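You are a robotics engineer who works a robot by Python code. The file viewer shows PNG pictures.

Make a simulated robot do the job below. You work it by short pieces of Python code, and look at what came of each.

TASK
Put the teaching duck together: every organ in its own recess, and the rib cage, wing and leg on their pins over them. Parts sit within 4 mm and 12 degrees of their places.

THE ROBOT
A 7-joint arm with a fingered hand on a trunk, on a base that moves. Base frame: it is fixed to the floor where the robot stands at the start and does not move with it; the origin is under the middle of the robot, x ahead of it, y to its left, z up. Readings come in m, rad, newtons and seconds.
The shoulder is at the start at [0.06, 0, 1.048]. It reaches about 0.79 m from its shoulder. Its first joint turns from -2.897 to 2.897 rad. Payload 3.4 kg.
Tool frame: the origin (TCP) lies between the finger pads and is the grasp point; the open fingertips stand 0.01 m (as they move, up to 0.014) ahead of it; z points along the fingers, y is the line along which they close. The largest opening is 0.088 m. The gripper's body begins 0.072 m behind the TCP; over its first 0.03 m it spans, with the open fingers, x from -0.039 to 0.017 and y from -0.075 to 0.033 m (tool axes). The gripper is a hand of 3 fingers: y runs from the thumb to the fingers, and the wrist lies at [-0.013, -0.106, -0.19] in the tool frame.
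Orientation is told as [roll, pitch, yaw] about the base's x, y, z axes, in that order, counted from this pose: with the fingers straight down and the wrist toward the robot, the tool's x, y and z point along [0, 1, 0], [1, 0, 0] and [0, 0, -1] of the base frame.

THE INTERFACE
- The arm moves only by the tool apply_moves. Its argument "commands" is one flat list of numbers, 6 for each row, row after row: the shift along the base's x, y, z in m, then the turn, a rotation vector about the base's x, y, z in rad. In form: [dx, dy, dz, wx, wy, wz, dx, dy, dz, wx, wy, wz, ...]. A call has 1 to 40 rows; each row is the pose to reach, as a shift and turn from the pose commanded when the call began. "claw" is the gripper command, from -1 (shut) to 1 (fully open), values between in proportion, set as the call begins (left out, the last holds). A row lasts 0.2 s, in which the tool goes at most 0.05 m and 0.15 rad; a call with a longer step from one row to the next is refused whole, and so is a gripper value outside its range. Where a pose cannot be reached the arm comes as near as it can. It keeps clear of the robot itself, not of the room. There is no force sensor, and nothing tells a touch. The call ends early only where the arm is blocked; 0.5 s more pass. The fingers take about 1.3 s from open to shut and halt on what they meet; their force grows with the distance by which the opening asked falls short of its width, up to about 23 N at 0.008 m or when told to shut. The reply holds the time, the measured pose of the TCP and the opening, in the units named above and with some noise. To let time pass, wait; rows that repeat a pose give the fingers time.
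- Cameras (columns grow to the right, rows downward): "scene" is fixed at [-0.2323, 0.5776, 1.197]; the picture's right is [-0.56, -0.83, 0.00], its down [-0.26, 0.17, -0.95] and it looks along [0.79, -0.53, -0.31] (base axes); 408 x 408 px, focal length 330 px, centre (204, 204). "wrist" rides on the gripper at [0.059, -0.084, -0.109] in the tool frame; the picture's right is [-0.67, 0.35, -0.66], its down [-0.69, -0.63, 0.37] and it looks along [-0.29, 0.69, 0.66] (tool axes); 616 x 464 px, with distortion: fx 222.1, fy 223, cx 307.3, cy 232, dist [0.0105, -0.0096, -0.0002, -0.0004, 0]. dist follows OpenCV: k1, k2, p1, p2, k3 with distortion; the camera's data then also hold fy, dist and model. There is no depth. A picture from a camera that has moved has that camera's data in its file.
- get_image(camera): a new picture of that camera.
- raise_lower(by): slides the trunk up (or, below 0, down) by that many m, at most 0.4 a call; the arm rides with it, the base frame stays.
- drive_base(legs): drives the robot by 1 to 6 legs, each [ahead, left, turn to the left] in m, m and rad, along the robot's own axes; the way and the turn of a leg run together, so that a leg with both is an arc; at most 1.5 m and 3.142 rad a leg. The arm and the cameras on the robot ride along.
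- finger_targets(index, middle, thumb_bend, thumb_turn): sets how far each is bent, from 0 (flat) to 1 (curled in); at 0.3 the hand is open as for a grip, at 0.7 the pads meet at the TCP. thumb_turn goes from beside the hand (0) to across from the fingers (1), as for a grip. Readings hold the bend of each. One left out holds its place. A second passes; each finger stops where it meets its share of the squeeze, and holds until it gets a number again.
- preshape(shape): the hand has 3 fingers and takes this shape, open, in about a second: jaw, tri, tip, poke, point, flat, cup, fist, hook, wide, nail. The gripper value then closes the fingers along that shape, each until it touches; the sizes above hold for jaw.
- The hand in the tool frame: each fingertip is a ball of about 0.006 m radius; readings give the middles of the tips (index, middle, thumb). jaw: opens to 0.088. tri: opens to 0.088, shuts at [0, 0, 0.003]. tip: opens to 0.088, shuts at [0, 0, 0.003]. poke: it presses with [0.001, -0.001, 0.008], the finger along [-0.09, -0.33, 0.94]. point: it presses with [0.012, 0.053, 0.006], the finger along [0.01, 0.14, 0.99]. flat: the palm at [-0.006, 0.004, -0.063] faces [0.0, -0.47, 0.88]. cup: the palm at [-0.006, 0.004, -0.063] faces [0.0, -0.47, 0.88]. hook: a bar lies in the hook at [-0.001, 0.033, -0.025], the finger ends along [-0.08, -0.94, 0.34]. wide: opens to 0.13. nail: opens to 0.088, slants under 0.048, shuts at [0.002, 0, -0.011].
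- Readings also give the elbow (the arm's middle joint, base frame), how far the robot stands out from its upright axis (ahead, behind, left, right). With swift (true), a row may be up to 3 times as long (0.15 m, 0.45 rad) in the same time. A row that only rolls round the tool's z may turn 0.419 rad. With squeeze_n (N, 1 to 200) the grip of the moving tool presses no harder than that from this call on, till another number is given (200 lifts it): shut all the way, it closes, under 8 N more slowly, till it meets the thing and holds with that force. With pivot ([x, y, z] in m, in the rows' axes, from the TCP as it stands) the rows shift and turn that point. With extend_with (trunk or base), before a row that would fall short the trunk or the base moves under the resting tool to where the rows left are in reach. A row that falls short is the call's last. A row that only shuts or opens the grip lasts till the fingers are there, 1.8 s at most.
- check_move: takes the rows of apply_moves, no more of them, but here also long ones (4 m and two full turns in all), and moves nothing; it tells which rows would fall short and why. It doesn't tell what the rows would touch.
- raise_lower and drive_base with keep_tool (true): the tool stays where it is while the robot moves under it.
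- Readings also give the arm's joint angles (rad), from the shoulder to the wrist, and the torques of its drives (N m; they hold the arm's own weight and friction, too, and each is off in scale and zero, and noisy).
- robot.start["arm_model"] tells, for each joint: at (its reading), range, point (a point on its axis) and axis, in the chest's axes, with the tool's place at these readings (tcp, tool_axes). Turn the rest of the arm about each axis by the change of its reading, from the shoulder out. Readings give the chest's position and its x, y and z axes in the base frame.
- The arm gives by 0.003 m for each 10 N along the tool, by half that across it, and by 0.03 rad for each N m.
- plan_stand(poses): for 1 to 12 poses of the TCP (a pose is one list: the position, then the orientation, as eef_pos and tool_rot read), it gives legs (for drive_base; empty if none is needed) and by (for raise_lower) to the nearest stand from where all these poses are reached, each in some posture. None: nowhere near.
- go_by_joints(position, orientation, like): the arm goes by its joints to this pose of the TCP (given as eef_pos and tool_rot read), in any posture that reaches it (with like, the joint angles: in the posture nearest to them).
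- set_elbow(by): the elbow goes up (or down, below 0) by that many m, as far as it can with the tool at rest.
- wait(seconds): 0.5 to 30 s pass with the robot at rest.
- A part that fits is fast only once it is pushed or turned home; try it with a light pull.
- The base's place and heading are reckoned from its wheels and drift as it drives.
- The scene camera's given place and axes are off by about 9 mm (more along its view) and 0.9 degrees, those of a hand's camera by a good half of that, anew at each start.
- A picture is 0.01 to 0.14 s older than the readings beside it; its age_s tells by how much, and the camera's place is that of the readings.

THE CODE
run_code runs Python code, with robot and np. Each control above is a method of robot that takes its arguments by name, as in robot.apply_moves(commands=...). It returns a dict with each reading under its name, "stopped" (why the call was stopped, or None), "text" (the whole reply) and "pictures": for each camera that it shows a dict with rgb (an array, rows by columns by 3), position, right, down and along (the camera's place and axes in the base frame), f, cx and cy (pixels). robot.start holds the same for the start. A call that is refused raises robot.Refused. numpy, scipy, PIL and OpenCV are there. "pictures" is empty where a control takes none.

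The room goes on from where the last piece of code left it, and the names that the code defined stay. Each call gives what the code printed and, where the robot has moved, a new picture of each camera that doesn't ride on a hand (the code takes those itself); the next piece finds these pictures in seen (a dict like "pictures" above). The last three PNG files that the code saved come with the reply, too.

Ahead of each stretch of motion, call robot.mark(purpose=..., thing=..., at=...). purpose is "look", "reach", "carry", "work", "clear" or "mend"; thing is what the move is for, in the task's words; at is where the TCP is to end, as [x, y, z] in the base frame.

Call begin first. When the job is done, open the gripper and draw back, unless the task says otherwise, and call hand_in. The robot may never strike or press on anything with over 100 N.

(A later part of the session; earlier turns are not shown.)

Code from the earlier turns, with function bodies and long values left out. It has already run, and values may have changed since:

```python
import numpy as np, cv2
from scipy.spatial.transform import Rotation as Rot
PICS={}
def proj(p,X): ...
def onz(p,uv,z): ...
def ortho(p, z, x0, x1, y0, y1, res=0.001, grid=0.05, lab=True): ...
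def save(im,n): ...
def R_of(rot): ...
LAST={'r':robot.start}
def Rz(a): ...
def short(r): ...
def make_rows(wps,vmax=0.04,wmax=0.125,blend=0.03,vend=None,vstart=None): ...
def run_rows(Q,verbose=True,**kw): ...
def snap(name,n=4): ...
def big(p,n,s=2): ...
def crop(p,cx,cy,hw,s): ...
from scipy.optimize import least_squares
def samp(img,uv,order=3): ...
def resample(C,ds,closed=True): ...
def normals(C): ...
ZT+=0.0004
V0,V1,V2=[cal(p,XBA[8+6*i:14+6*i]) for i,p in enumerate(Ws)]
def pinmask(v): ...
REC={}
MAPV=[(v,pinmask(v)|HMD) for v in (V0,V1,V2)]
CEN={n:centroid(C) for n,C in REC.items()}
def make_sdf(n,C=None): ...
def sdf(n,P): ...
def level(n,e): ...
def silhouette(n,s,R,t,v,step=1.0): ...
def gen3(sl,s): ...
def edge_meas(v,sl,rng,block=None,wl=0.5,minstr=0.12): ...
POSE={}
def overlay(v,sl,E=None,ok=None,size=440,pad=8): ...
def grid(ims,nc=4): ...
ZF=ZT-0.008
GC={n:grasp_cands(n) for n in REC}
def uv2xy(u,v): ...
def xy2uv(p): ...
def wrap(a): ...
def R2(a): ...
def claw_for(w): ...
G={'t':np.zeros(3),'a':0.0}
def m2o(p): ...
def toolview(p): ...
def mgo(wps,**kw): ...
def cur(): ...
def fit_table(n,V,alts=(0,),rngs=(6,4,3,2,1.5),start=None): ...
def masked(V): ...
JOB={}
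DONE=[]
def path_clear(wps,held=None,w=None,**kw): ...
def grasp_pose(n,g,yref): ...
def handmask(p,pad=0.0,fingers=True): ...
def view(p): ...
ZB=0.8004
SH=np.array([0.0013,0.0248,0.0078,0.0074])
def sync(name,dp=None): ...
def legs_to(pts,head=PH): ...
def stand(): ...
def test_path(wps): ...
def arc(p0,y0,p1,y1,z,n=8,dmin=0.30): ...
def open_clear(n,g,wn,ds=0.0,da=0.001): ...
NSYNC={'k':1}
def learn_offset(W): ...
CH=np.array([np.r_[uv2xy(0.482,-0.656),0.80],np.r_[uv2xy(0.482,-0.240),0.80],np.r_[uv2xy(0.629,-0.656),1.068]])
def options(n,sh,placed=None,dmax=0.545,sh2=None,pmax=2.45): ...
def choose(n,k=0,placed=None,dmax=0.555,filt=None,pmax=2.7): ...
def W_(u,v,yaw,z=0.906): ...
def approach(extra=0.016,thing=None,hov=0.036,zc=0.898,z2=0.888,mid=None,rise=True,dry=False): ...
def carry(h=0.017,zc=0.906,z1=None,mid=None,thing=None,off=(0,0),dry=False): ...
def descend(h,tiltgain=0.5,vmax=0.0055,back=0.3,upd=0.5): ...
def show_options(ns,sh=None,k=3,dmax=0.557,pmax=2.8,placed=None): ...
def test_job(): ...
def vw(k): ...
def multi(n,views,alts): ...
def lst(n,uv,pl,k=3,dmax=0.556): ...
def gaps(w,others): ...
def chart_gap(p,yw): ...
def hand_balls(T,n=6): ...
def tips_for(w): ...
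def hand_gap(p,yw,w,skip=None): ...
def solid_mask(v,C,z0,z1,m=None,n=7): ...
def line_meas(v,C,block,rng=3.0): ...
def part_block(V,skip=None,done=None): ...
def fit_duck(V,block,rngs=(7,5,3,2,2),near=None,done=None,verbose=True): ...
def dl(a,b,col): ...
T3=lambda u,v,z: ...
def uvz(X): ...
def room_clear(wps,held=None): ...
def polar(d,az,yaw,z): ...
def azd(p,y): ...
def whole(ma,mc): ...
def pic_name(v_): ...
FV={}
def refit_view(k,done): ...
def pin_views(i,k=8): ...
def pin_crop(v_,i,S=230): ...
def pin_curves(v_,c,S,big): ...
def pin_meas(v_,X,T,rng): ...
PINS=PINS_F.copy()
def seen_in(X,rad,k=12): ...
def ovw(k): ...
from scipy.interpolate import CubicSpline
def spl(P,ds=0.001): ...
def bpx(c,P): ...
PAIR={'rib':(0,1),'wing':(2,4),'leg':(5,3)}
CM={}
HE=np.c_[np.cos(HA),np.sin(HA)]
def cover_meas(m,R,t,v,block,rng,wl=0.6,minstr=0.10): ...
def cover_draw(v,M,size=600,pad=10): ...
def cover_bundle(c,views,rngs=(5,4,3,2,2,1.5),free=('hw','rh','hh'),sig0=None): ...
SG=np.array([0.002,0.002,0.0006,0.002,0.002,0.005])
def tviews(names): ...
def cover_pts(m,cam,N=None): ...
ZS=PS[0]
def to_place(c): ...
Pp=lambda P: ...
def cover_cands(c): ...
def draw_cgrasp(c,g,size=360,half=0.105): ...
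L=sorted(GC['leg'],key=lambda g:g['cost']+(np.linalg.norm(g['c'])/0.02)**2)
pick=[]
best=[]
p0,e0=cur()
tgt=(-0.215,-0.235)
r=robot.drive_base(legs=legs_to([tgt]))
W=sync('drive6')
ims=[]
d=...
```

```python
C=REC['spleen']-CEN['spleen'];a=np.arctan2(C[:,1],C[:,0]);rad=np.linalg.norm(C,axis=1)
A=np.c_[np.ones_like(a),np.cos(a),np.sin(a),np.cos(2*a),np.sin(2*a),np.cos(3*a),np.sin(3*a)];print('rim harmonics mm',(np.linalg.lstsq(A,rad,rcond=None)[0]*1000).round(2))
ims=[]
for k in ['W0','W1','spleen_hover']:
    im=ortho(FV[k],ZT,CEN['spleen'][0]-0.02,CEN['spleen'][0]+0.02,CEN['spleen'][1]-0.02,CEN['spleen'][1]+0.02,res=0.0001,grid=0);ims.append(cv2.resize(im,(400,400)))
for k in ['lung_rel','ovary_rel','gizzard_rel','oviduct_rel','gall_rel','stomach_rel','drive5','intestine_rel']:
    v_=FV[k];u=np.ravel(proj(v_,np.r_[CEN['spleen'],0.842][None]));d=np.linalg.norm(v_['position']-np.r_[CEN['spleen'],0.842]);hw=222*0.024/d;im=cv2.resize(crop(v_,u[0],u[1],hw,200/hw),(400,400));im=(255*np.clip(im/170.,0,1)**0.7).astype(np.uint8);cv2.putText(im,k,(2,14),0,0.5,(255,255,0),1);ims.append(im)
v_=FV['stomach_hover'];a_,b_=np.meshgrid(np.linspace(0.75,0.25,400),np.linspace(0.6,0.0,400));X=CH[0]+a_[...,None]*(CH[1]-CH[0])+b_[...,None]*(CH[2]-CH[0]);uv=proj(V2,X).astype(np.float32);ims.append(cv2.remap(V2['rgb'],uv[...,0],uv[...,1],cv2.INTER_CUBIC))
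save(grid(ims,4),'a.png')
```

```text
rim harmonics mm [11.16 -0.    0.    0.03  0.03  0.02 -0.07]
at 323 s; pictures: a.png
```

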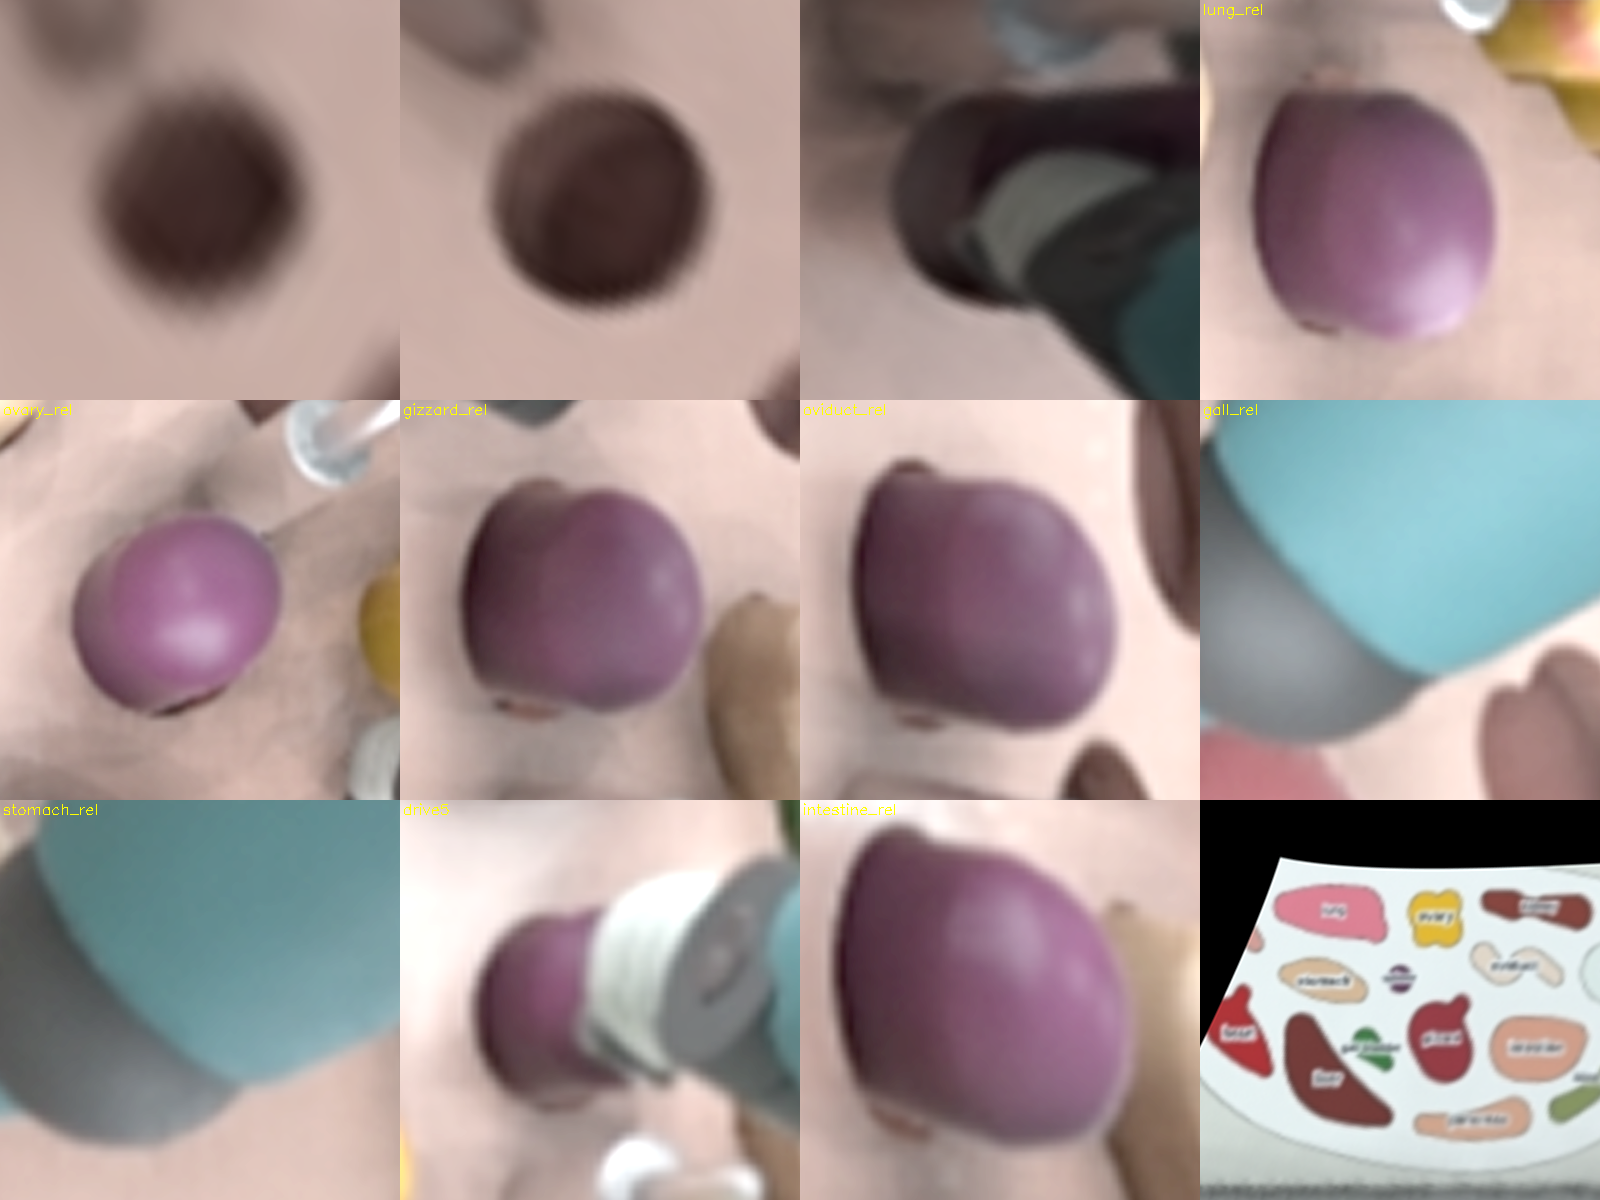

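```python
from scipy.optimize import minimize
for n in REC:
    if n=='spleen': continue
    C=level(n,0.0013)[0][0][::3];best=[]
    for a in np.radians(np.arange(30,331,15)):
        s=minimize(lambda z:sdf(n,C@R2(a+z[2]*10).T+z[:2]).max()*1000+(abs(z[2])>0.015)*9,[0,0,0],method='Nelder-Mead',options=dict(initial_simplex=np.vstack([np.zeros(3),np.eye(3)*0.002]),maxfev=120));best.append((round(s.fun,1),round(np.degrees(a+s.x[2]*10))))
    if min(best)[0]<1.5: print(n,'least overlap in a wrong turn mm',sorted(best)[:3])
HC=0.0115
def cover_pose(c,V,R0,t0,sig,rngs=(5,3,2,1.5,1.5),block=None,wl=0.6,pivot=None,verbose=True,wk=(0.5,0.35,0.7,0.7)):
    m=CM[c];pv=t0 if pivot is None else pivot;sig=np.array(sig);z=np.zeros(7);block=V['hm'] if block is None else block
    def RT(d): Rd=Rot.from_rotvec(d[3:6]).as_matrix();return Rd@R0,Rd@(t0-pv)+pv+d[:3]
    N0=normals(m['C'])
    for rng in rngs:
        M=cover_meas(m,*RT(z),V,block,rng,wl);ok=M['w']>0
        def f(z):
            R,t=RT(z);X=cover_pts(m,R.T@(V['position']-t),N0)[0][ok]
            e=(((proj(V,X@R.T+t)-M['E'][ok])*M['n'][ok]).sum(1)+z[6]*(M['K'][ok]<2))*M['w'][ok]/0.5
            return np.r_[np.sign(e)*np.sqrt(np.log1p(e*e))*np.array(wk)[M['K'][ok]],z[:6]/sig,z[6]/0.2]
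        s=least_squares(f,z,x_scale=[0.001]*3+[0.02]*3+[0.3]);z=s.x
    R,t=RT(z);M=cover_meas(m,R,t,V,block,1.5,wl);e=((M['U']-M['E'])*M['n']).sum(1);ok=M['w']>0;cov=np.linalg.inv(s.jac.T@s.jac)
    M['score']=(M['w']*np.exp(-0.5*(e/0.5)**2)).sum();M['cov']=cov
    if verbose: print(c,'fit d mm',(z[:3]*1000).round(2),'deg',np.degrees(z[3:6]).round(2),'grow %.2f'%z[6],'sd',(np.sqrt(np.diag(cov))[:6]*[1e3,1e3,1e3,57,57,57]).round(2),['%.2f/%d'%(np.median(abs(e[ok&(M['K']==k)])),(ok&(M['K']==k)).sum()) if (ok&(M['K']==k)).any() else '-' for k in range(4)],'score %.0f'%M['score'])
    return R,t,M
def c_grasp_pose():
    n,g=JOB['n'],JOB['g'];p,yw=grasp_pose(n,g,JOB['y1']);p[2]=JOB.get('zb',ZB)+HC;return p,yw
def c_table(V,rngs=(8,5,3,2,1.5),**kw):
    c=JOB['n'];R,t,M=cover_pose(c,V,Rz(POSE[c][2]),np.r_[POSE[c][:2],ZB],(0.005,0.005,0.0005,0.002,0.002,0.05),rngs,**kw)
    POSE[c]=np.r_[t[:2],POSE[c][2]+wrap(np.arctan2(R[1,0],R[0,0])-POSE[c][2])];JOB['tab']=(R,t);return R,t,M
def hole_vis(c,g,w):
    T=tips_for(w-0.005);p_=dict(PICS['drive6']);p_['rd']=dict(p_['rd'],fingertips=T.tolist());hm=handmask(p_);q=toolview(p_);Rt=R_of([0,0,g['al']])
    X=(np.c_[CM[c]['H'],[0.012,0.012]]-np.r_[g['c'],HC])@Rt;U=proj(q,X);return X.round(3).tolist(),U.round().tolist(),(samp(hm,U,0)==0).tolist()
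choose('rib',filt=lambda o:abs(o[1]['al']-0.07)<0.05);print(hole_vis('rib',JOB['g'],0.058))
for c,al in (('wing',0.14),('wing',3.42),('leg',5.38),('leg',5.24)):
    g=min([g for g in GC[c] if abs(g['al']-al)<0.03],key=lambda g:g['cost']+(g['s']/0.006)**2);print(c,al,g['s'],hole_vis(c,g,g['w']))
p,yw=c_grasp_pose();q=np.r_[CEN['rib']+JOB['g']['c'],ZS+HC];p0,e0=cur();y2=JOB['y2']
wps=[(p+[0,0,0.04],[0,0,yw]),(p,[0,0,yw]),(p+[0,0,0.08],[0,0,yw])]+arc(p,yw,q,y2,0.91)+[(q+[0,0,0.04],[0,0,y2]),(q,[0,0,y2])];print(test_path(wps))
```

```text
ovary least overlap in a wrong turn mm [(np.float64(0.6), 174), (np.float64(0.7), 180), (np.float64(0.8), 186)]
stomach least overlap in a wrong turn mm [(np.float64(0.8), 182), (np.float64(1.5), 186), (np.float64(2.4), 173)]
rib al 0.07 s 0.000 |c| 0.001 w 0.058 cost 0.1 dif -0.0003 yaws 0.32 0.07 wrist 0.51 0.30 clear 0.0360 [ 0.03 -0.02  0.02] {'pin': 0.036}
([[0.05, -0.004, -0.001], [-0.051, 0.009, -0.001]], [[252.0, 216.0], [359.0, 299.0]], [True, False])
wing 0.14 2.0816681711721685e-17 ([[0.043, -0.005, -0.001], [-0.085, 0.009, -0.001]], [[260.0, 225.0], [384.0, 324.0]], [True, True])
wing 3.42 2.0816681711721685e-17 ([[-0.044, -0.0, -0.001], [0.085, 0.003, -0.001]], [[350.0, 304.0], [215.0, 165.0]], [False, True])
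leg 5.38 0.004000000000000024 ([[-0.066, -0.046, -0.001], [0.053, 0.008, -0.001]], [[356.0, 388.0], [259.0, 201.0]], [True, True])
leg 5.24 2.0816681711721685e-17 ([[-0.065, -0.036, -0.001], [0.06, 0.001, -0.001]], [[359.0, 371.0], [245.0, 199.0]], [True, True])
every row is in reach
fingertips at the last pose, as now bent (base frame): [[0.561, -0.075, 0.862], [0.563, -0.089, 0.862], [0.521, -0.083, 0.862]]
at 323 s; pictures: scene
```

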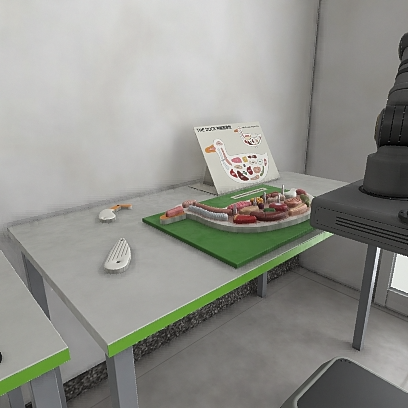

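```python
ims=[]
for n,ks in (('ovary',['drive5','kidney_rel','lung_rel']),('stomach',['lung_rel','lung_hover','organs_done'])):
    for k in ks:
        v_=FV[k];out=[]
        for a0 in (0,np.pi):
            d=np.zeros(6);sig=np.array([0.001,0.001,0.002,0.01,0.01,0.04]);t0=np.r_[CEN[n],ZF];R0=Rz(a0)
            for rng in (4,3,2,1.5,1.5):
                sl=silhouette(n,SH,Rot.from_rotvec(d[3:]).as_matrix()@R0,t0+d[:3],v_);X=gen3(sl,SH)@R0.T;E,ok,w=edge_meas(v_,sl,rng,v_['hm']|pinmask(v_),0.4);ok&=X[:,2]>0.008
                def f(z):
                    r=(((proj(v_,X@Rot.from_rotvec(z[3:]).as_matrix().T+t0+z[:3])-E)*sl['n']).sum(1)*w)[ok]/0.5;return np.r_[np.sign(r)*np.sqrt(np.log1p(r*r))*0.5,z/sig]
                d=least_squares(f,d,x_scale=[0.001]*3+[0.02]*3).x
            sl=silhouette(n,SH,Rot.from_rotvec(d[3:]).as_matrix()@R0,t0+d[:3],v_);E,ok,w=edge_meas(v_,sl,3,v_['hm']|pinmask(v_),0.4);ok&=gen3(sl,SH)[:,2]>0.008
            out.append(round(float(np.minimum(abs(((E-sl['u'])*sl['n']).sum(1))[ok],2).mean()),2));im=overlay(v_,sl,E,ok,440,pad=6);cv2.putText(im,'%s %s %.0f'%(n,k,np.degrees(a0)),(2,14),0,0.5,(255,255,0),1);ims.append(im)
        print(n,k,'mean error px right/turned',out)
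for n,k in (('ovary','ovary_pre'),('ovary','gall_pre'),('stomach','stomach_pre'),('stomach','oviduct_pre')):
    keep_=POSE[n].copy()
    try: fit_table(n,view(PICS[k]),alts=(0,np.pi))
    except Exception as e: print(n,k,e)
    POSE[n]=keep_
save(grid(ims,4),'a.png')
```

```text
ovary drive5 mean error px right/turned [0.34, 0.52]
ovary kidney_rel mean error px right/turned [0.22, 0.33]
ovary lung_rel mean error px right/turned [0.24, 0.58]
stomach lung_rel mean error px right/turned [0.19, 0.71]
stomach lung_hover mean error px right/turned [0.17, 0.7]
stomach organs_done mean error px right/turned [0.21, 0.75]
ovary fit [(np.float64(0.23), [0.4915, 0.2136, 1.5581]), (np.float64(0.68), [0.4904, 0.2123, 4.7433])] moved mm [-1.6 -3.2  5. ]
ovary fit [(np.float64(0.35), [0.4907, 0.213, 1.5671]), (np.float64(0.69), [0.492, 0.2126, 4.7411])] moved mm [-2.3 -3.8 14.1]
stomach fit [(np.float64(0.19), [0.9026, -0.6698, 0.8317]), (np.float64(0.71), [0.903, -0.6684, 4.0613])] moved mm [ 4.1 -0.9  6.2]
stomach fit [(np.float64(0.25), [0.9029, -0.6686, 0.8441]), (np.float64(0.81), [0.9046, -0.6719, 3.9969])] moved mm [ 4.4  0.3 18.6]
at 323 s; pictures: a.png
```

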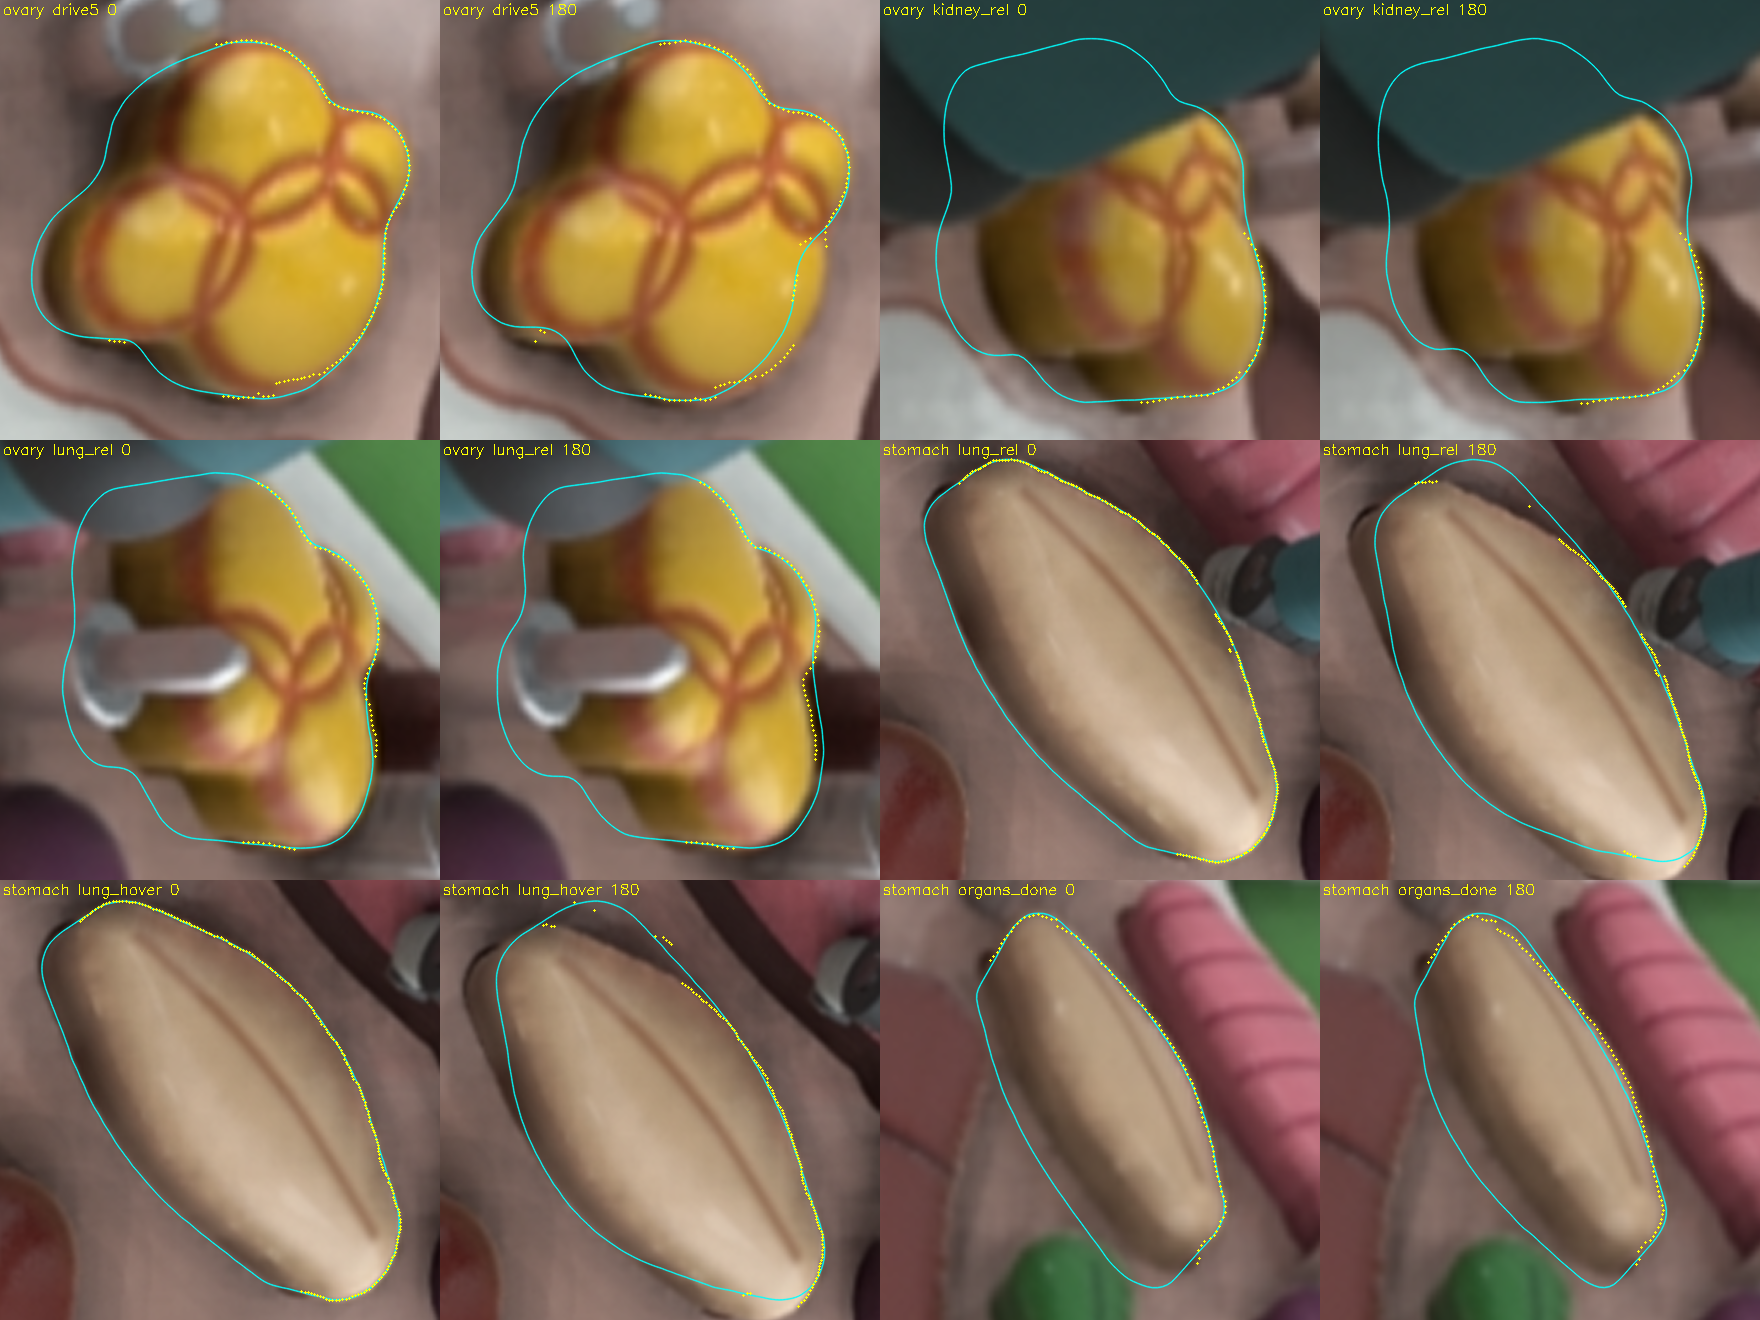

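```python
def c_approach(thing,pre=[],hov=0.032,extra=0.018,z2=0.875,dry=False,rise=None):
    n,g=JOB['n'],JOB['g'];p,yw=c_grasp_pose();p0,e0=cur()
    wps=([(np.r_[p0[:2],rise],[0,0,e0[2]])] if rise else [])+pre+[(np.r_[p[:2]+0.05*(p0[:2]-p[:2]),z2],[0,0,yw]),(p+[0,0,hov],[0,0,yw])]
    cl=path_clear(wps,blend=0.025);rc=room_clear(wps+[(p,[0,0,yw])]);print('clearances mm',cl,rc)
    if cl.get('pins',9)<0 or rc['chart']<12 or rc['wall']<10: raise RuntimeError('path too near')
    c=test_path(wps+[(p,[0,0,yw])])
    if not c.startswith('every row'): print(c);raise RuntimeError('not in reach')
    if dry: return
    Q=make_rows([(m2o(p_),[e[0],e[1],e[2]+G['a']]) for p_,e in wps],blend=0.025)
    robot.mark(purpose='reach',thing=thing,at=m2o(p).tolist());wn=min(g['w']+extra,0.088)
    return run_rows(Q,claw=claw_for(wn)) if abs(wn-LAST['r']['width'])>0.004 else run_rows(Q)
def c_pre(tag='_pre'):
    c=JOB['n'];W=snap(c+tag);learn_offset(W);V=view(W);R,t,M=c_table(V);big(masked(V),'a.png');save(cover_draw(V,M,800),'b.png');return V
c_approach('rib cage')
V=c_pre()
```

```text
clearances mm {} {'chart': 340, 'by': 0, 'wall': 558, 'console': 1232}
7 rows t=325.1 pos=[0.4843, -0.679, 0.8438] rot=[-0.003, -0.002, 0.303] w=0.0751 stopped=None q=[1.134, 1.107, -0.265, 1.162, -2.093, -1.086, 1.1] err [-0.6335  0.0075 -0.8308]
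aim offset mm [-0.3 -0.3 -1.6]
rib fit d mm [-5.7   1.77 -0.75] deg [ 0.01  0.02 -0.74] grow -0.39 sd [0.22 0.13 0.36 0.11 0.11 0.19] ['0.40/214', '0.50/86', '1.10/9', '-'] score 192
at 325 s; pictures: scene, a.png, b.png
```

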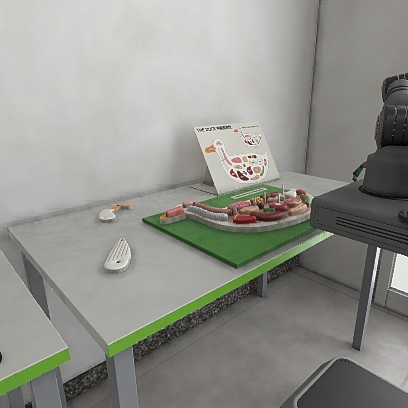

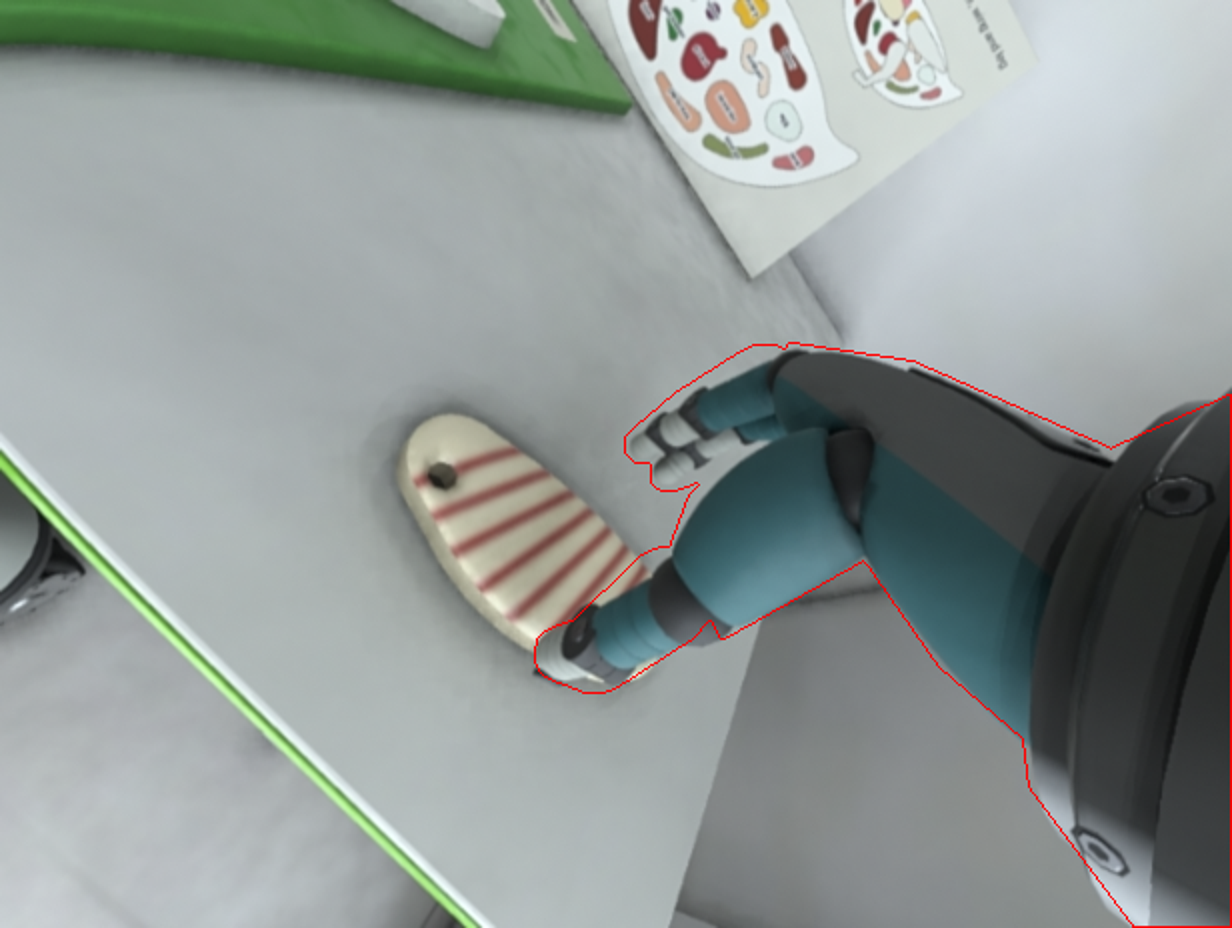

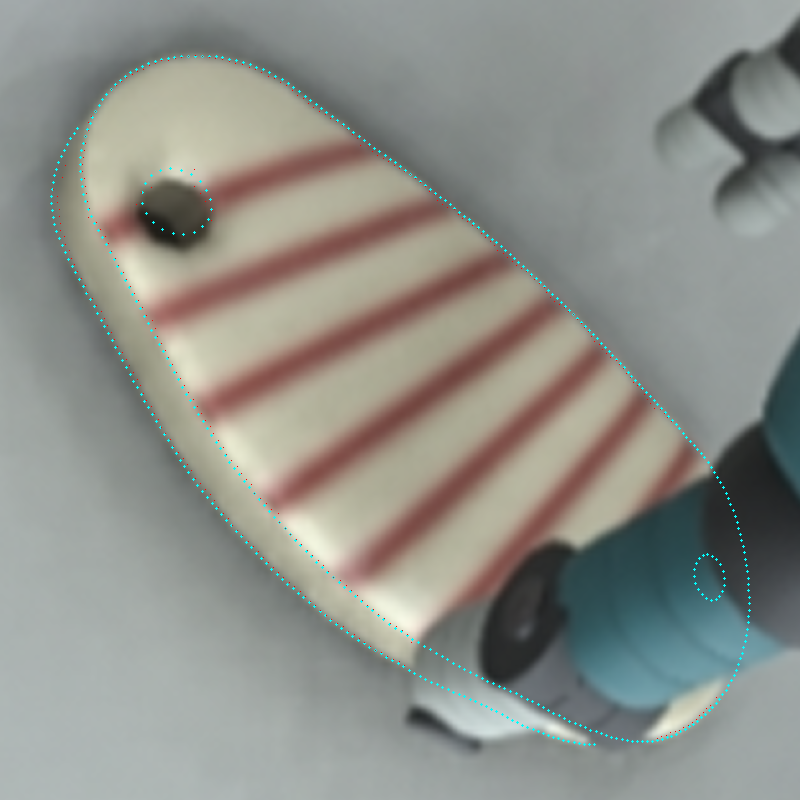

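```python
def cover_pts(m,cam,N=None):
    """edge points of a cover in its own frame as seen from cam (own frame): top outline, foot of the wall, the holes' rims"""
    C=m['C'];N=normals(C) if N is None else N
    P=np.vstack([C,C,m['H'][0]+m['r'][0]*HE,m['H'][1]+m['r'][1]*HE]);NN=np.vstack([N,N,-HE,-HE]);n=len(C)
    Z=np.r_[np.full(n,m['hw']),np.zeros(n),np.full(20,m['hh']),np.full(20,m['hs'])];K=np.r_[np.zeros(n),np.ones(n),np.full(20,2),np.full(20,3)].astype(int)
    k=((P-cam[:2])*NN).sum(1)/(cam[2]-Z);rh=np.where(K>=2,m['rhh'],m['rh'])
    dl=np.where((k>0)&(K!=1),np.sqrt(m['rr']**2+(rh*k)**2)-m['rr'],0)
    return np.c_[P+NN*dl[:,None],Z],NN,K,k
for c in CM: CM[c].setdefault('rhh',0.0025)
def cover_bundle(c,views,rngs=(3,2,2,1.5),free=('hw','rh','hh','hs','rhh'),wts=None):
    """views: list of (view, block, R, t, sigma6); refines the model and each view's pose of the cover"""
    m=CM[c];nv=len(views);D=np.zeros((nv,6));L0=np.linalg.norm(PINS[PAIR[c][0]]-PINS[PAIR[c][1]]);wts=wts or [1]*nv
    pri=dict(hw=(0.0111,0.001),rh=(0.0035,0.0015),hh=(0.0115,0.001),hs=(0.0115,0.001),rhh=(0.0025,0.001))
    def RT(i,d):
        R,t=views[i][2:4];Rd=Rot.from_rotvec(d[3:]).as_matrix();return Rd@R,t+d[:3]
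    for rng in rngs:
        C0=m['C'];N0=normals(C0);n=len(C0);nk=int(n/7);B=CubicSpline(np.linspace(0,n,nk+1),np.vstack([np.eye(nk),np.eye(nk)[:1]]),bc_type='periodic')(np.arange(n))
        Ms=[cover_meas(m,*RT(i,D[i]),views[i][0],views[i][1],rng) for i in range(nv)]
        def un(z):
            q=dict(m);q['C']=C0+N0*(B@z[:nk])[:,None];q['H']=z[nk:nk+4].reshape(2,2);q['r']=z[nk+4:nk+6]
            for j,k in enumerate(free): q[k]=z[nk+6+j]
            return q,z[nk+6+len(free):].reshape(nv,6)
        def f(z):
            q,d=un(z);r=[]
            for i,M in enumerate(Ms):
                if M is None: continue
                R,t=RT(i,d[i]);X=cover_pts(q,R.T@(views[i][0]['position']-t),N0)[0];ok=M['w']>0
                e=((proj(views[i][0],X[ok]@R.T+t).reshape(-1,2)-M['E'][ok])*M['n'][ok]).sum(1)*M['w'][ok]/0.4
                r.append(np.sign(e)*np.sqrt(np.log1p(e*e))*np.where(M['K'][ok]==1,0.35,0.6)*wts[i]*np.minimum(M['sc'][ok]/800,1)**0.5);r.append(d[i]/views[i][4])
            Cq=q['C'][::3];d3=np.roll(Cq,2,0)-4*np.roll(Cq,1,0)+6*Cq-4*np.roll(Cq,-1,0)+np.roll(Cq,-2,0)
            r+=[z[:nk]/0.003,(d3*N0[::3]).sum(1)/0.0003,[(np.linalg.norm(q['H'][0]-q['H'][1])-L0)/0.0003],(q['r']-[0.0047,0.0034])/0.0004,[(q[k]-pri[k][0])/pri[k][1] for k in free],[(q['hh']-q['hs'])/0.0005]]
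            return np.concatenate(r)
        z0=np.r_[np.zeros(nk),m['H'].ravel(),m['r'],[m[k] for k in free],D.ravel()];xs=np.r_[np.full(nk+6+len(free),0.001),np.tile([0.001]*3+[0.005]*3,nv)]
        s=least_squares(f,z0,x_scale=xs,max_nfev=8);q,D=un(s.x);q['C']=resample(q['C'],0.001);m.update(q)
    Ms=[cover_meas(m,*RT(i,D[i]),views[i][0],views[i][1],1.5) for i in range(nv)]
    print(c,{k:round(float(m[k])*1000,2) for k in ('hw','rh','hh','hs','rhh')},'r',(m['r']*1000).round(2),'H',(m['H']*1000).round(1).tolist(),'gap %.2f (pins %.2f)'%(np.linalg.norm(m['H'][0]-m['H'][1])*1000,L0*1000))
    for i,M in enumerate(Ms):
        if M is None: continue
        e=((M['U']-M['E'])*M['n']).sum(1);print('  ',pic_name(views[i][0]),(D[i]*1000).round(1),[('%.2f/%d'%(np.median(abs(e[(M['w']>0)&(M['K']==k)])),((M['w']>0)&(M['K']==k)).sum()) if ((M['w']>0)&(M['K']==k)).any() else '-') for k in range(4)])
    make_sdf(c,m['C']+0.0013*normals(m['C']))
    return [RT(i,D[i]) for i in range(nv)],Ms
def oldviews(c,names,pose):
    out=[]
    for k in names:
        v_=ovw(k);bl=handmask(PICS[k]);R,t,_=cover_pose(c,v_,Rz(pose[2]),np.r_[pose[:2],ZB],(0.004,0.004,0.0005,0.002,0.002,0.01),(4,3,2),block=bl,verbose=False);out.append((v_,bl,R,t,SG))
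    return out
import copy
BK=copy.deepcopy(CM);print(CM['rib']['H']*1000)
old=oldviews('rib',['cecum_pre','cecum_grip','liver_pre','cecum_rel','esoph_pre','drive6'],np.array([0.4886,-0.6767,0.2531]))[:5]
R,t=JOB['tab'];m=CM['rib'];M=cover_meas(m,R,t,V,V['hm'],2);g_=cv2.GaussianBlur(V['rgb'][...,0].astype(float),(0,0),0.6);yy,xx=np.mgrid[228:248,211:231];dark=g_[yy,xx]<105
cen=np.array([xx[dark].mean(),yy[dark].mean()]);m.update(hh=0.0113,hs=0.0113);m['H'][0]=((np.ravel(onz(V,cen[None],t[2]+0.0113))-t)@R)[:2];print(cen,m['H']*1000)
vs=[(V,V['hm'],R,t,SG)]+old
RTs,Ms=cover_bundle('rib',vs,wts=[1.3,1,1,0.7,0.7,0.7]);save(grid([cover_draw(v_[0],M,600) for v_,M in zip(vs,Ms) if M],3),'a.png');VS_rib=[(v_[0],v_[1],*rt,SG) for v_,rt in zip(vs,RTs)]
```

```text
[[ -9.2189  49.887 ]
 [ 11.1961 -50.552 ]]
[220.5    238.1757] [[-10.5898  48.6544]
 [ 11.1961 -50.552 ]]
rib {'hw': 11.01, 'rh': 3.21, 'hh': 11.32, 'hs': 11.76, 'rhh': 2.97} r [4.79 3.48] H [[-9.9, 48.8], [11.2, -51.3]] gap 102.26 (pins 102.18)
   rib_pre [ 0.5  0.1 -0.9 -0.4  0.9 -0.1] ['0.10/214', '0.10/88', '0.10/20', '-']
   cecum_pre [-0.1  0.2  0.3  0.4  0.5 -0.6] ['0.10/309', '0.20/120', '0.20/19', '0.10/20']
   cecum_grip [-0.1  0.1  0.3  0.4  0.2 -0.3] ['0.10/311', '0.10/136', '0.30/20', '0.35/20']
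   liver_pre [-0.1  0.4  0.3 -0.1  0.2  0.4] ['0.20/304', '0.20/141', '0.35/18', '0.50/20']
   cecum_rel [-0.   0.5  0.2 -0.2  0.5  0.2] ['0.20/231', '0.10/121', '0.50/19', '-']
   esoph_pre [-0.1  0.3  0.1 -0.1 -0.1  0.5] ['0.10/111', '0.10/99', '-', '-']
at 325 s; pictures: a.png
```

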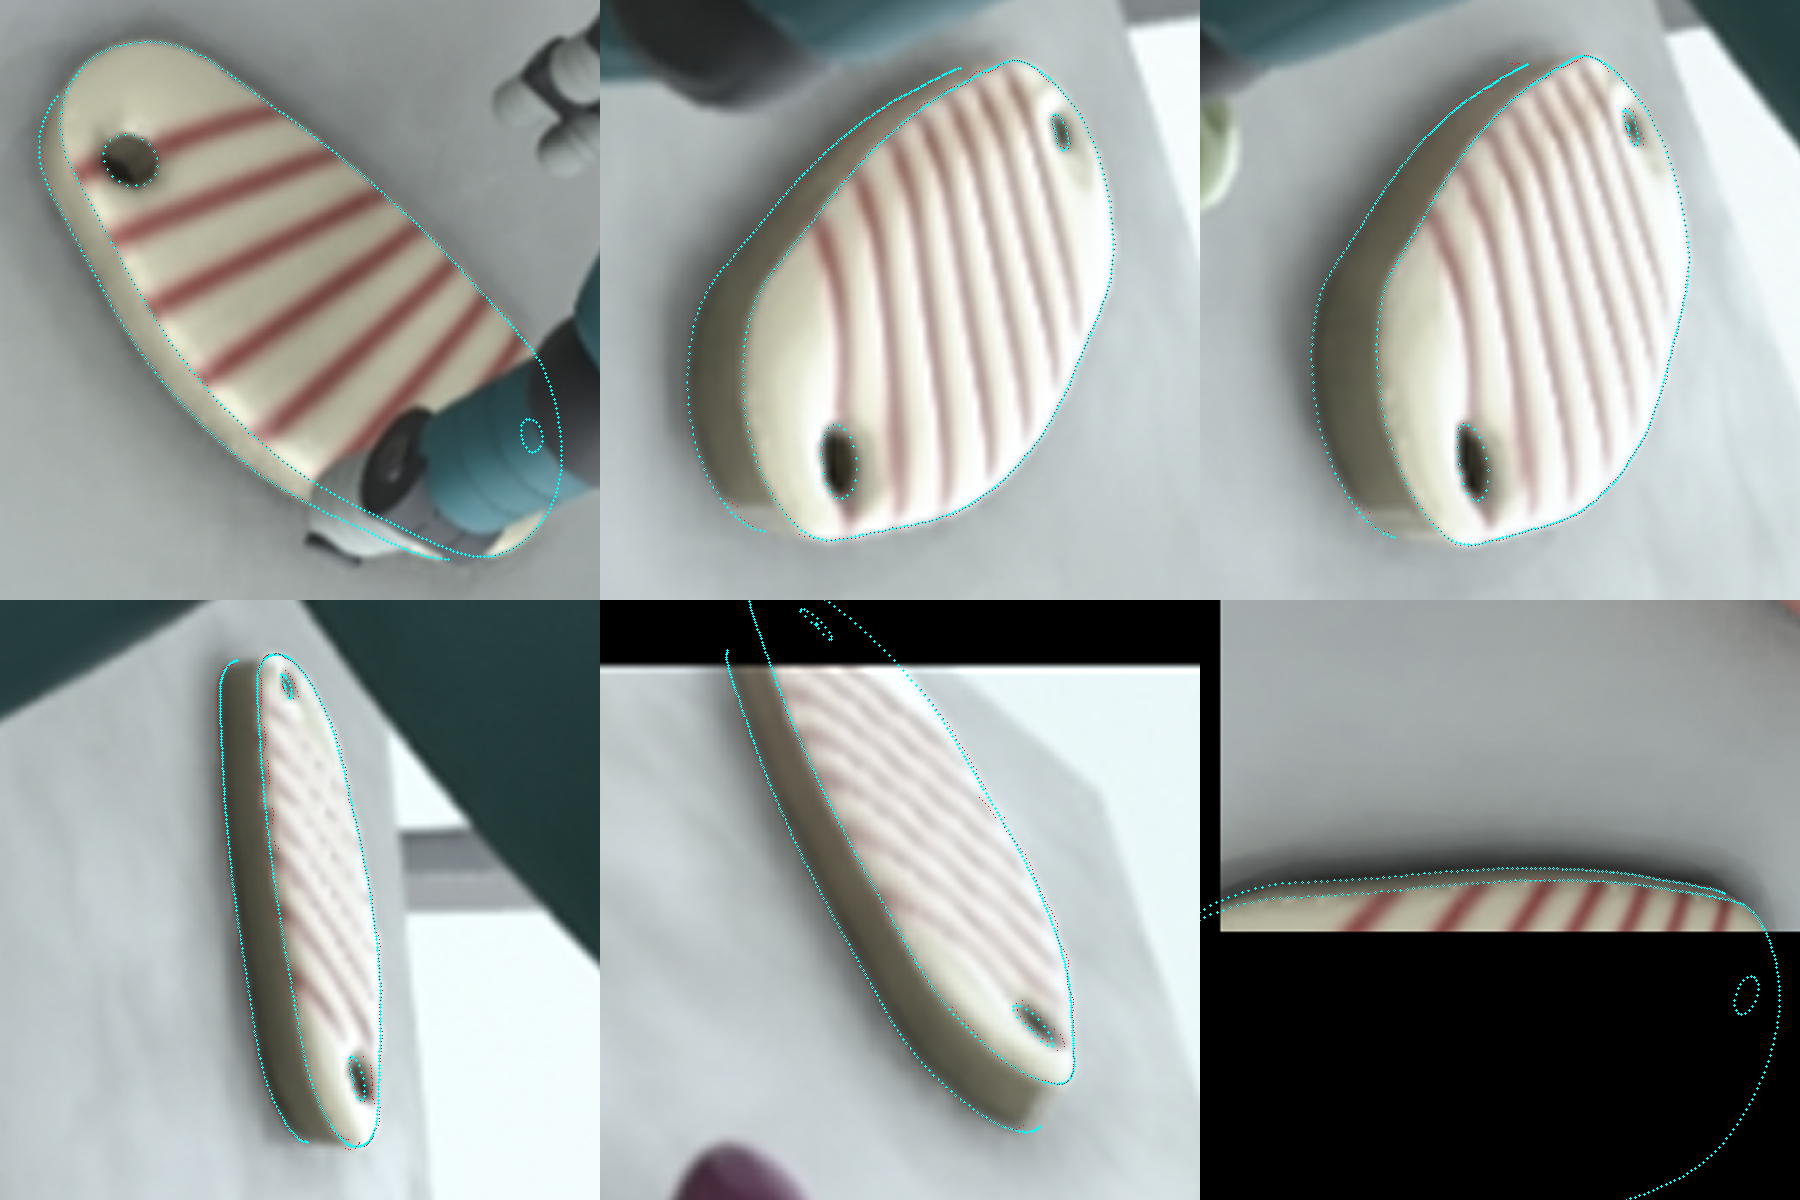

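```python
def c_target(c):
    m=CM[c];a,b=PINS[list(PAIR[c])];th=wrap(np.arctan2(*(b-a)[::-1])-np.arctan2(*(m['H'][1]-m['H'][0])[::-1]));return th,(a+b)/2-R2(th)@m['H'].mean(0)
def c_grip(V,squeeze=12,zb=None):
    c,g=JOB['n'],JOB['g'];R,t=JOB['tab'];JOB['zb']=0.5*(t[2]+ZB) if zb is None else zb;p,yw=c_grasp_pose();JOB['y1']=yw;off=V['T'][0]-cur()[0]
    print('table z %.4f'%JOB['zb'],'off',(off*1000).round(1))
    mgo([(p-0.4*off+[0,0,0.014],[0,0,yw]),(p-0.4*off,[0,0,yw])],vmax=0.02,vend=0.003,blend=0.004)
    r=robot.apply_moves(commands=[0.]*6,claw=-1,squeeze_n=squeeze);LAST['r']=r;print(short(r),r['fingertips'],'expected w %.4f'%g['w'])
    return c_inhand(snap(c+'_grip'))
def c_inhand(W):
    c=JOB['n'];V=view(W);pt,Rt=V['T'];T=np.array(W['rd']['fingertips']);mid=((T[0,1]+T[1,1])/2+T[2,1])/2
    t0=np.r_[POSE[c][:2],JOB['zb']];cc=np.r_[POSE[c][:2]+R2(POSE[c][2])@JOB['g']['c'],ZB];t0=t0+Rt[:,1]*[1,1,0]*(mid-(Rt.T@(cc-pt))[1]);best=None
    for da in (0,0.03,-0.03):
        o=cover_pose(c,V,Rz(POSE[c][2]+da),t0,(0.004,0.004,0.0007,0.004,0.004,0.1),(5,3,2,1.5,1.5),verbose=False)
        if best is None or o[2]['score']>best[2]['score']: best=o
    R,t,M=cover_pose(c,V,best[0],np.r_[best[1][:2],JOB['zb']],(0.004,0.004,0.0007,0.004,0.004,0.1),(2,1.5,1.5));JOB['Rh'],JOB['th']=Rt.T@R,Rt.T@(t-pt);JOB['gv']=(V,V['hm'],R,t,SG)
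    print('origin in tool mm',(JOB['th']*1000).round(1),'turned deg %.1f'%np.degrees(wrap(np.arctan2(R[1,0],R[0,0])-POSE[c][2])));save(cover_draw(V,M,900),'b.png');return V
R,t=RTs[0];JOB['tab']=(R,t);POSE['rib']=np.r_[t[:2],np.arctan2(R[1,0],R[0,0])]
GC['rib']=cover_cands('rib');choose('rib',filt=lambda o:abs(o[1]['al']-0.07)<0.08);print(open_clear('rib',JOB['g'],LAST['r']['width']),c_target('rib'),CEN['rib'])
Vg=c_grip(V,squeeze=12)
```

```text
rib al 0.07 s 0.000 |c| 0.001 w 0.058 cost 0.1 dif -0.0003 yaws 0.31 0.07 wrist 0.51 0.30 clear 0.0360 [ 0.04 -0.02  0.03] {'pin': 0.036}
[9.5 9.3 7.6] (np.float64(-0.007317268584066117), array([ 0.5417, -0.0768])) [ 0.5413 -0.0777]
Traceback (most recent call last):
  File "code183", line 19, in <module>
    Vg=c_grip(V,squeeze=12)
  File "code183", line 4, in c_grip
    c,g=JOB['n'],JOB['g'];R,t=JOB['tab'];JOB['zb']=0.5*(t[2]+ZB) if zb is None else zb;p,yw=c_grasp_pose();JOB['y1']=yw;off=V['T'][0]-cur()[0]
                              ~~~^^^^^^^
KeyError: 'tab'
at 325 s; pictures: none, as the robot has not moved
```

```python
JOB['tab']=RTs[0]
Vg=c_grip(V,squeeze=12)
```

```text
table z 0.7996 off [-0.1 -0.2 -0.7]
3 rows t=326.1 pos=[0.4782, -0.6773, 0.8125] rot=[-0.002, 0.0, 0.295] w=0.0751 stopped=None q=[1.166, 1.169, -0.225, 1.154, -2.087, -1.035, 1.056] err [-1.6279 -0.3136  0.4241]
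t=327.7 pos=[0.4783, -0.6772, 0.8126] rot=[-0.002, 0.0, 0.295] w=0.0592 stopped=None q=[1.166, 1.169, -0.225, 1.154, -2.087, -1.033, 1.056] [[0.0047, 0.03, 0.0036], [-0.0101, 0.0337, 0.0043], [0.0006, -0.0395, 0.0024]] expected w 0.0579
rib fit d mm [-0.04 -0.   -0.07] deg [0.04 0.03 0.03] grow -0.10 sd [0.25 0.09 0.32 0.18 0.2  0.2 ] ['0.20/193', '0.15/88', '0.25/20', '-'] score 255
origin in tool mm [ 0.5 -2.9 12.4] turned deg 0.3
at 328 s; pictures: scene, b.png
```

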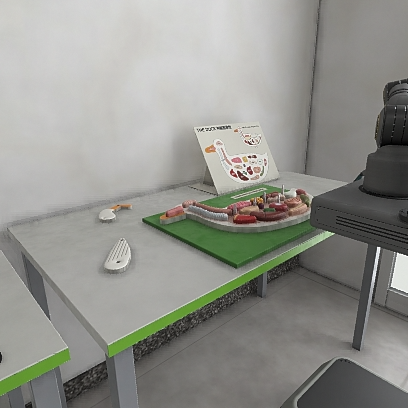

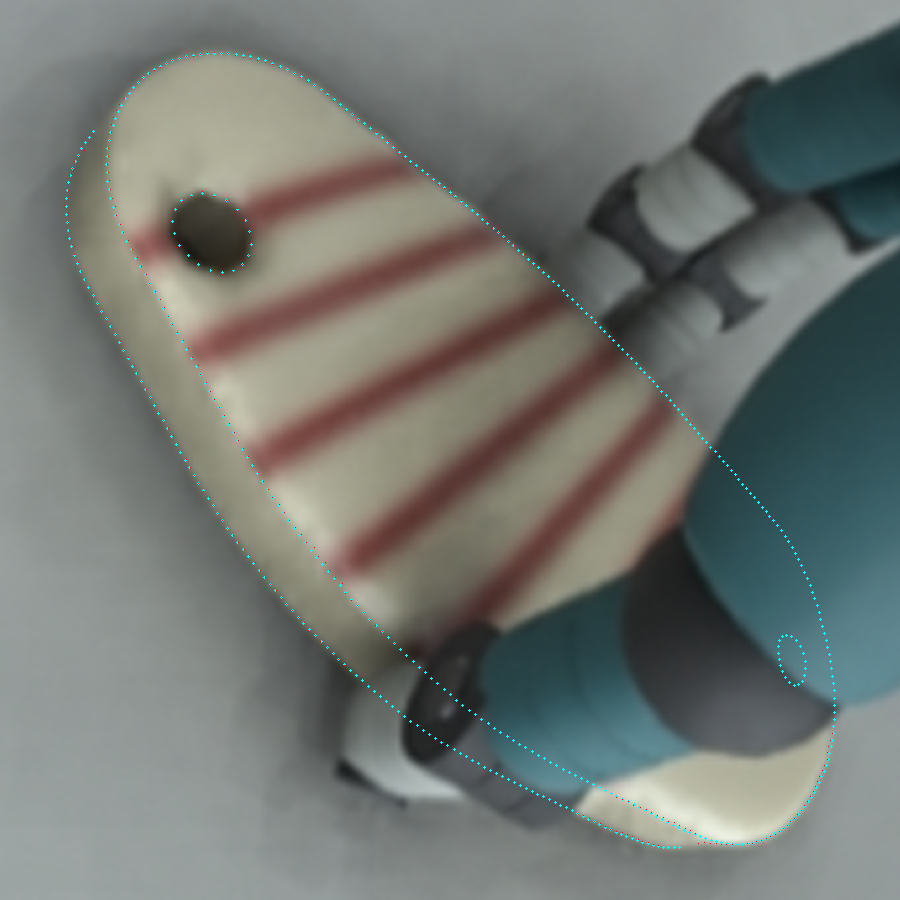

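```python
Ts=[];ws_=[];bs=[]
for i in range(6):
    r=robot.get_image(camera='wrist')
    if 'fingertips' in r: Ts.append(r['fingertips']);ws_.append(r['width']);bs.append(r['bend'])
print(r.keys(),ws_,bs)
T=np.mean(Ts,0) if Ts else np.array(LAST['r']['fingertips']);print(T.round(4),LAST['r']['bend'])
loc=(T-JOB['th'])@JOB['Rh'];print('ball to wall mm',((sdf('rib',loc[:,:2])+0.0013-0.006)*1000).round(1),'height over underside',(loc[:,2]*1000).round(1))
for k in ['egg_grip','intestine_grip','liver_grip','gizzard_grip','heart_grip','rib_grip']: print(k,PICS[k]['rd']['width'],PICS[k]['rd']['bend'],PICS[k]['rd']['fingertips'])
q_=toolview(PICS['rib_grip']);ims=[]
for k in ['rib_pre','rib_grip','intestine_grip']:
    p_=PICS[k];im=crop(p_,305,300,50,6);im=(255*np.clip(im/200.,0,1)**0.6).astype(np.uint8);rs=np.random.RandomState(0).randn(400,3);rs/=np.linalg.norm(rs,axis=1,keepdims=True)
    U=proj(q_,np.array(p_['rd']['fingertips'][2])+0.006*rs);cv2.polylines(im,[cv2.convexHull(((U-[255,250])*6).round().astype(np.int32))],True,(255,0,0),1);ims.append(im)
save(np.hstack(ims),'a.png')
```

```text
dict_keys(['stopped', 'text', 'taken', 'pictures']) [] []
[[ 0.0047  0.03    0.0036]
 [-0.0101  0.0337  0.0043]
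 [ 0.0006 -0.0395  0.0024]] [0.48, 0.46, 0.4, 0.99]
ball to wall mm [-0.8  2.7  0.3] height over underside [8.9 8.2 9.9]
egg_grip 0.0358 [0.55, 0.54, 0.52, 1.0] [[0.0046, 0.022, 0.0035], [-0.0079, 0.0234, 0.003], [0.0004, -0.0272, 0.003]]
intestine_grip 0.0404 [0.52, 0.53, 0.51, 1.0] [[0.0049, 0.0255, 0.0029], [-0.0098, 0.0253, 0.0036], [-0.0003, -0.0284, 0.0028]]
liver_grip 0.038 [0.54, 0.53, 0.51, 1.0] [[0.0051, 0.024, 0.0045], [-0.0087, 0.0241, 0.004], [0.0003, -0.0302, 0.0031]]
gizzard_grip 0.0572 [0.46, 0.45, 0.43, 0.99] [[0.0051, 0.032, 0.0039], [-0.0086, 0.0327, 0.0035], [0.0, -0.0365, 0.0023]]
heart_grip 0.0294 [0.57, 0.59, 0.55, 1.0] [[0.0049, 0.0198, 0.0029], [-0.0107, 0.0186, 0.0031], [0.0003, -0.0232, 0.0025]]
rib_grip 0.0592 [0.48, 0.46, 0.4, 0.99] [[0.0047, 0.03, 0.0036], [-0.0101, 0.0337, 0.0043], [0.0006, -0.0395, 0.0024]]
at 328 s; pictures: a.png
```

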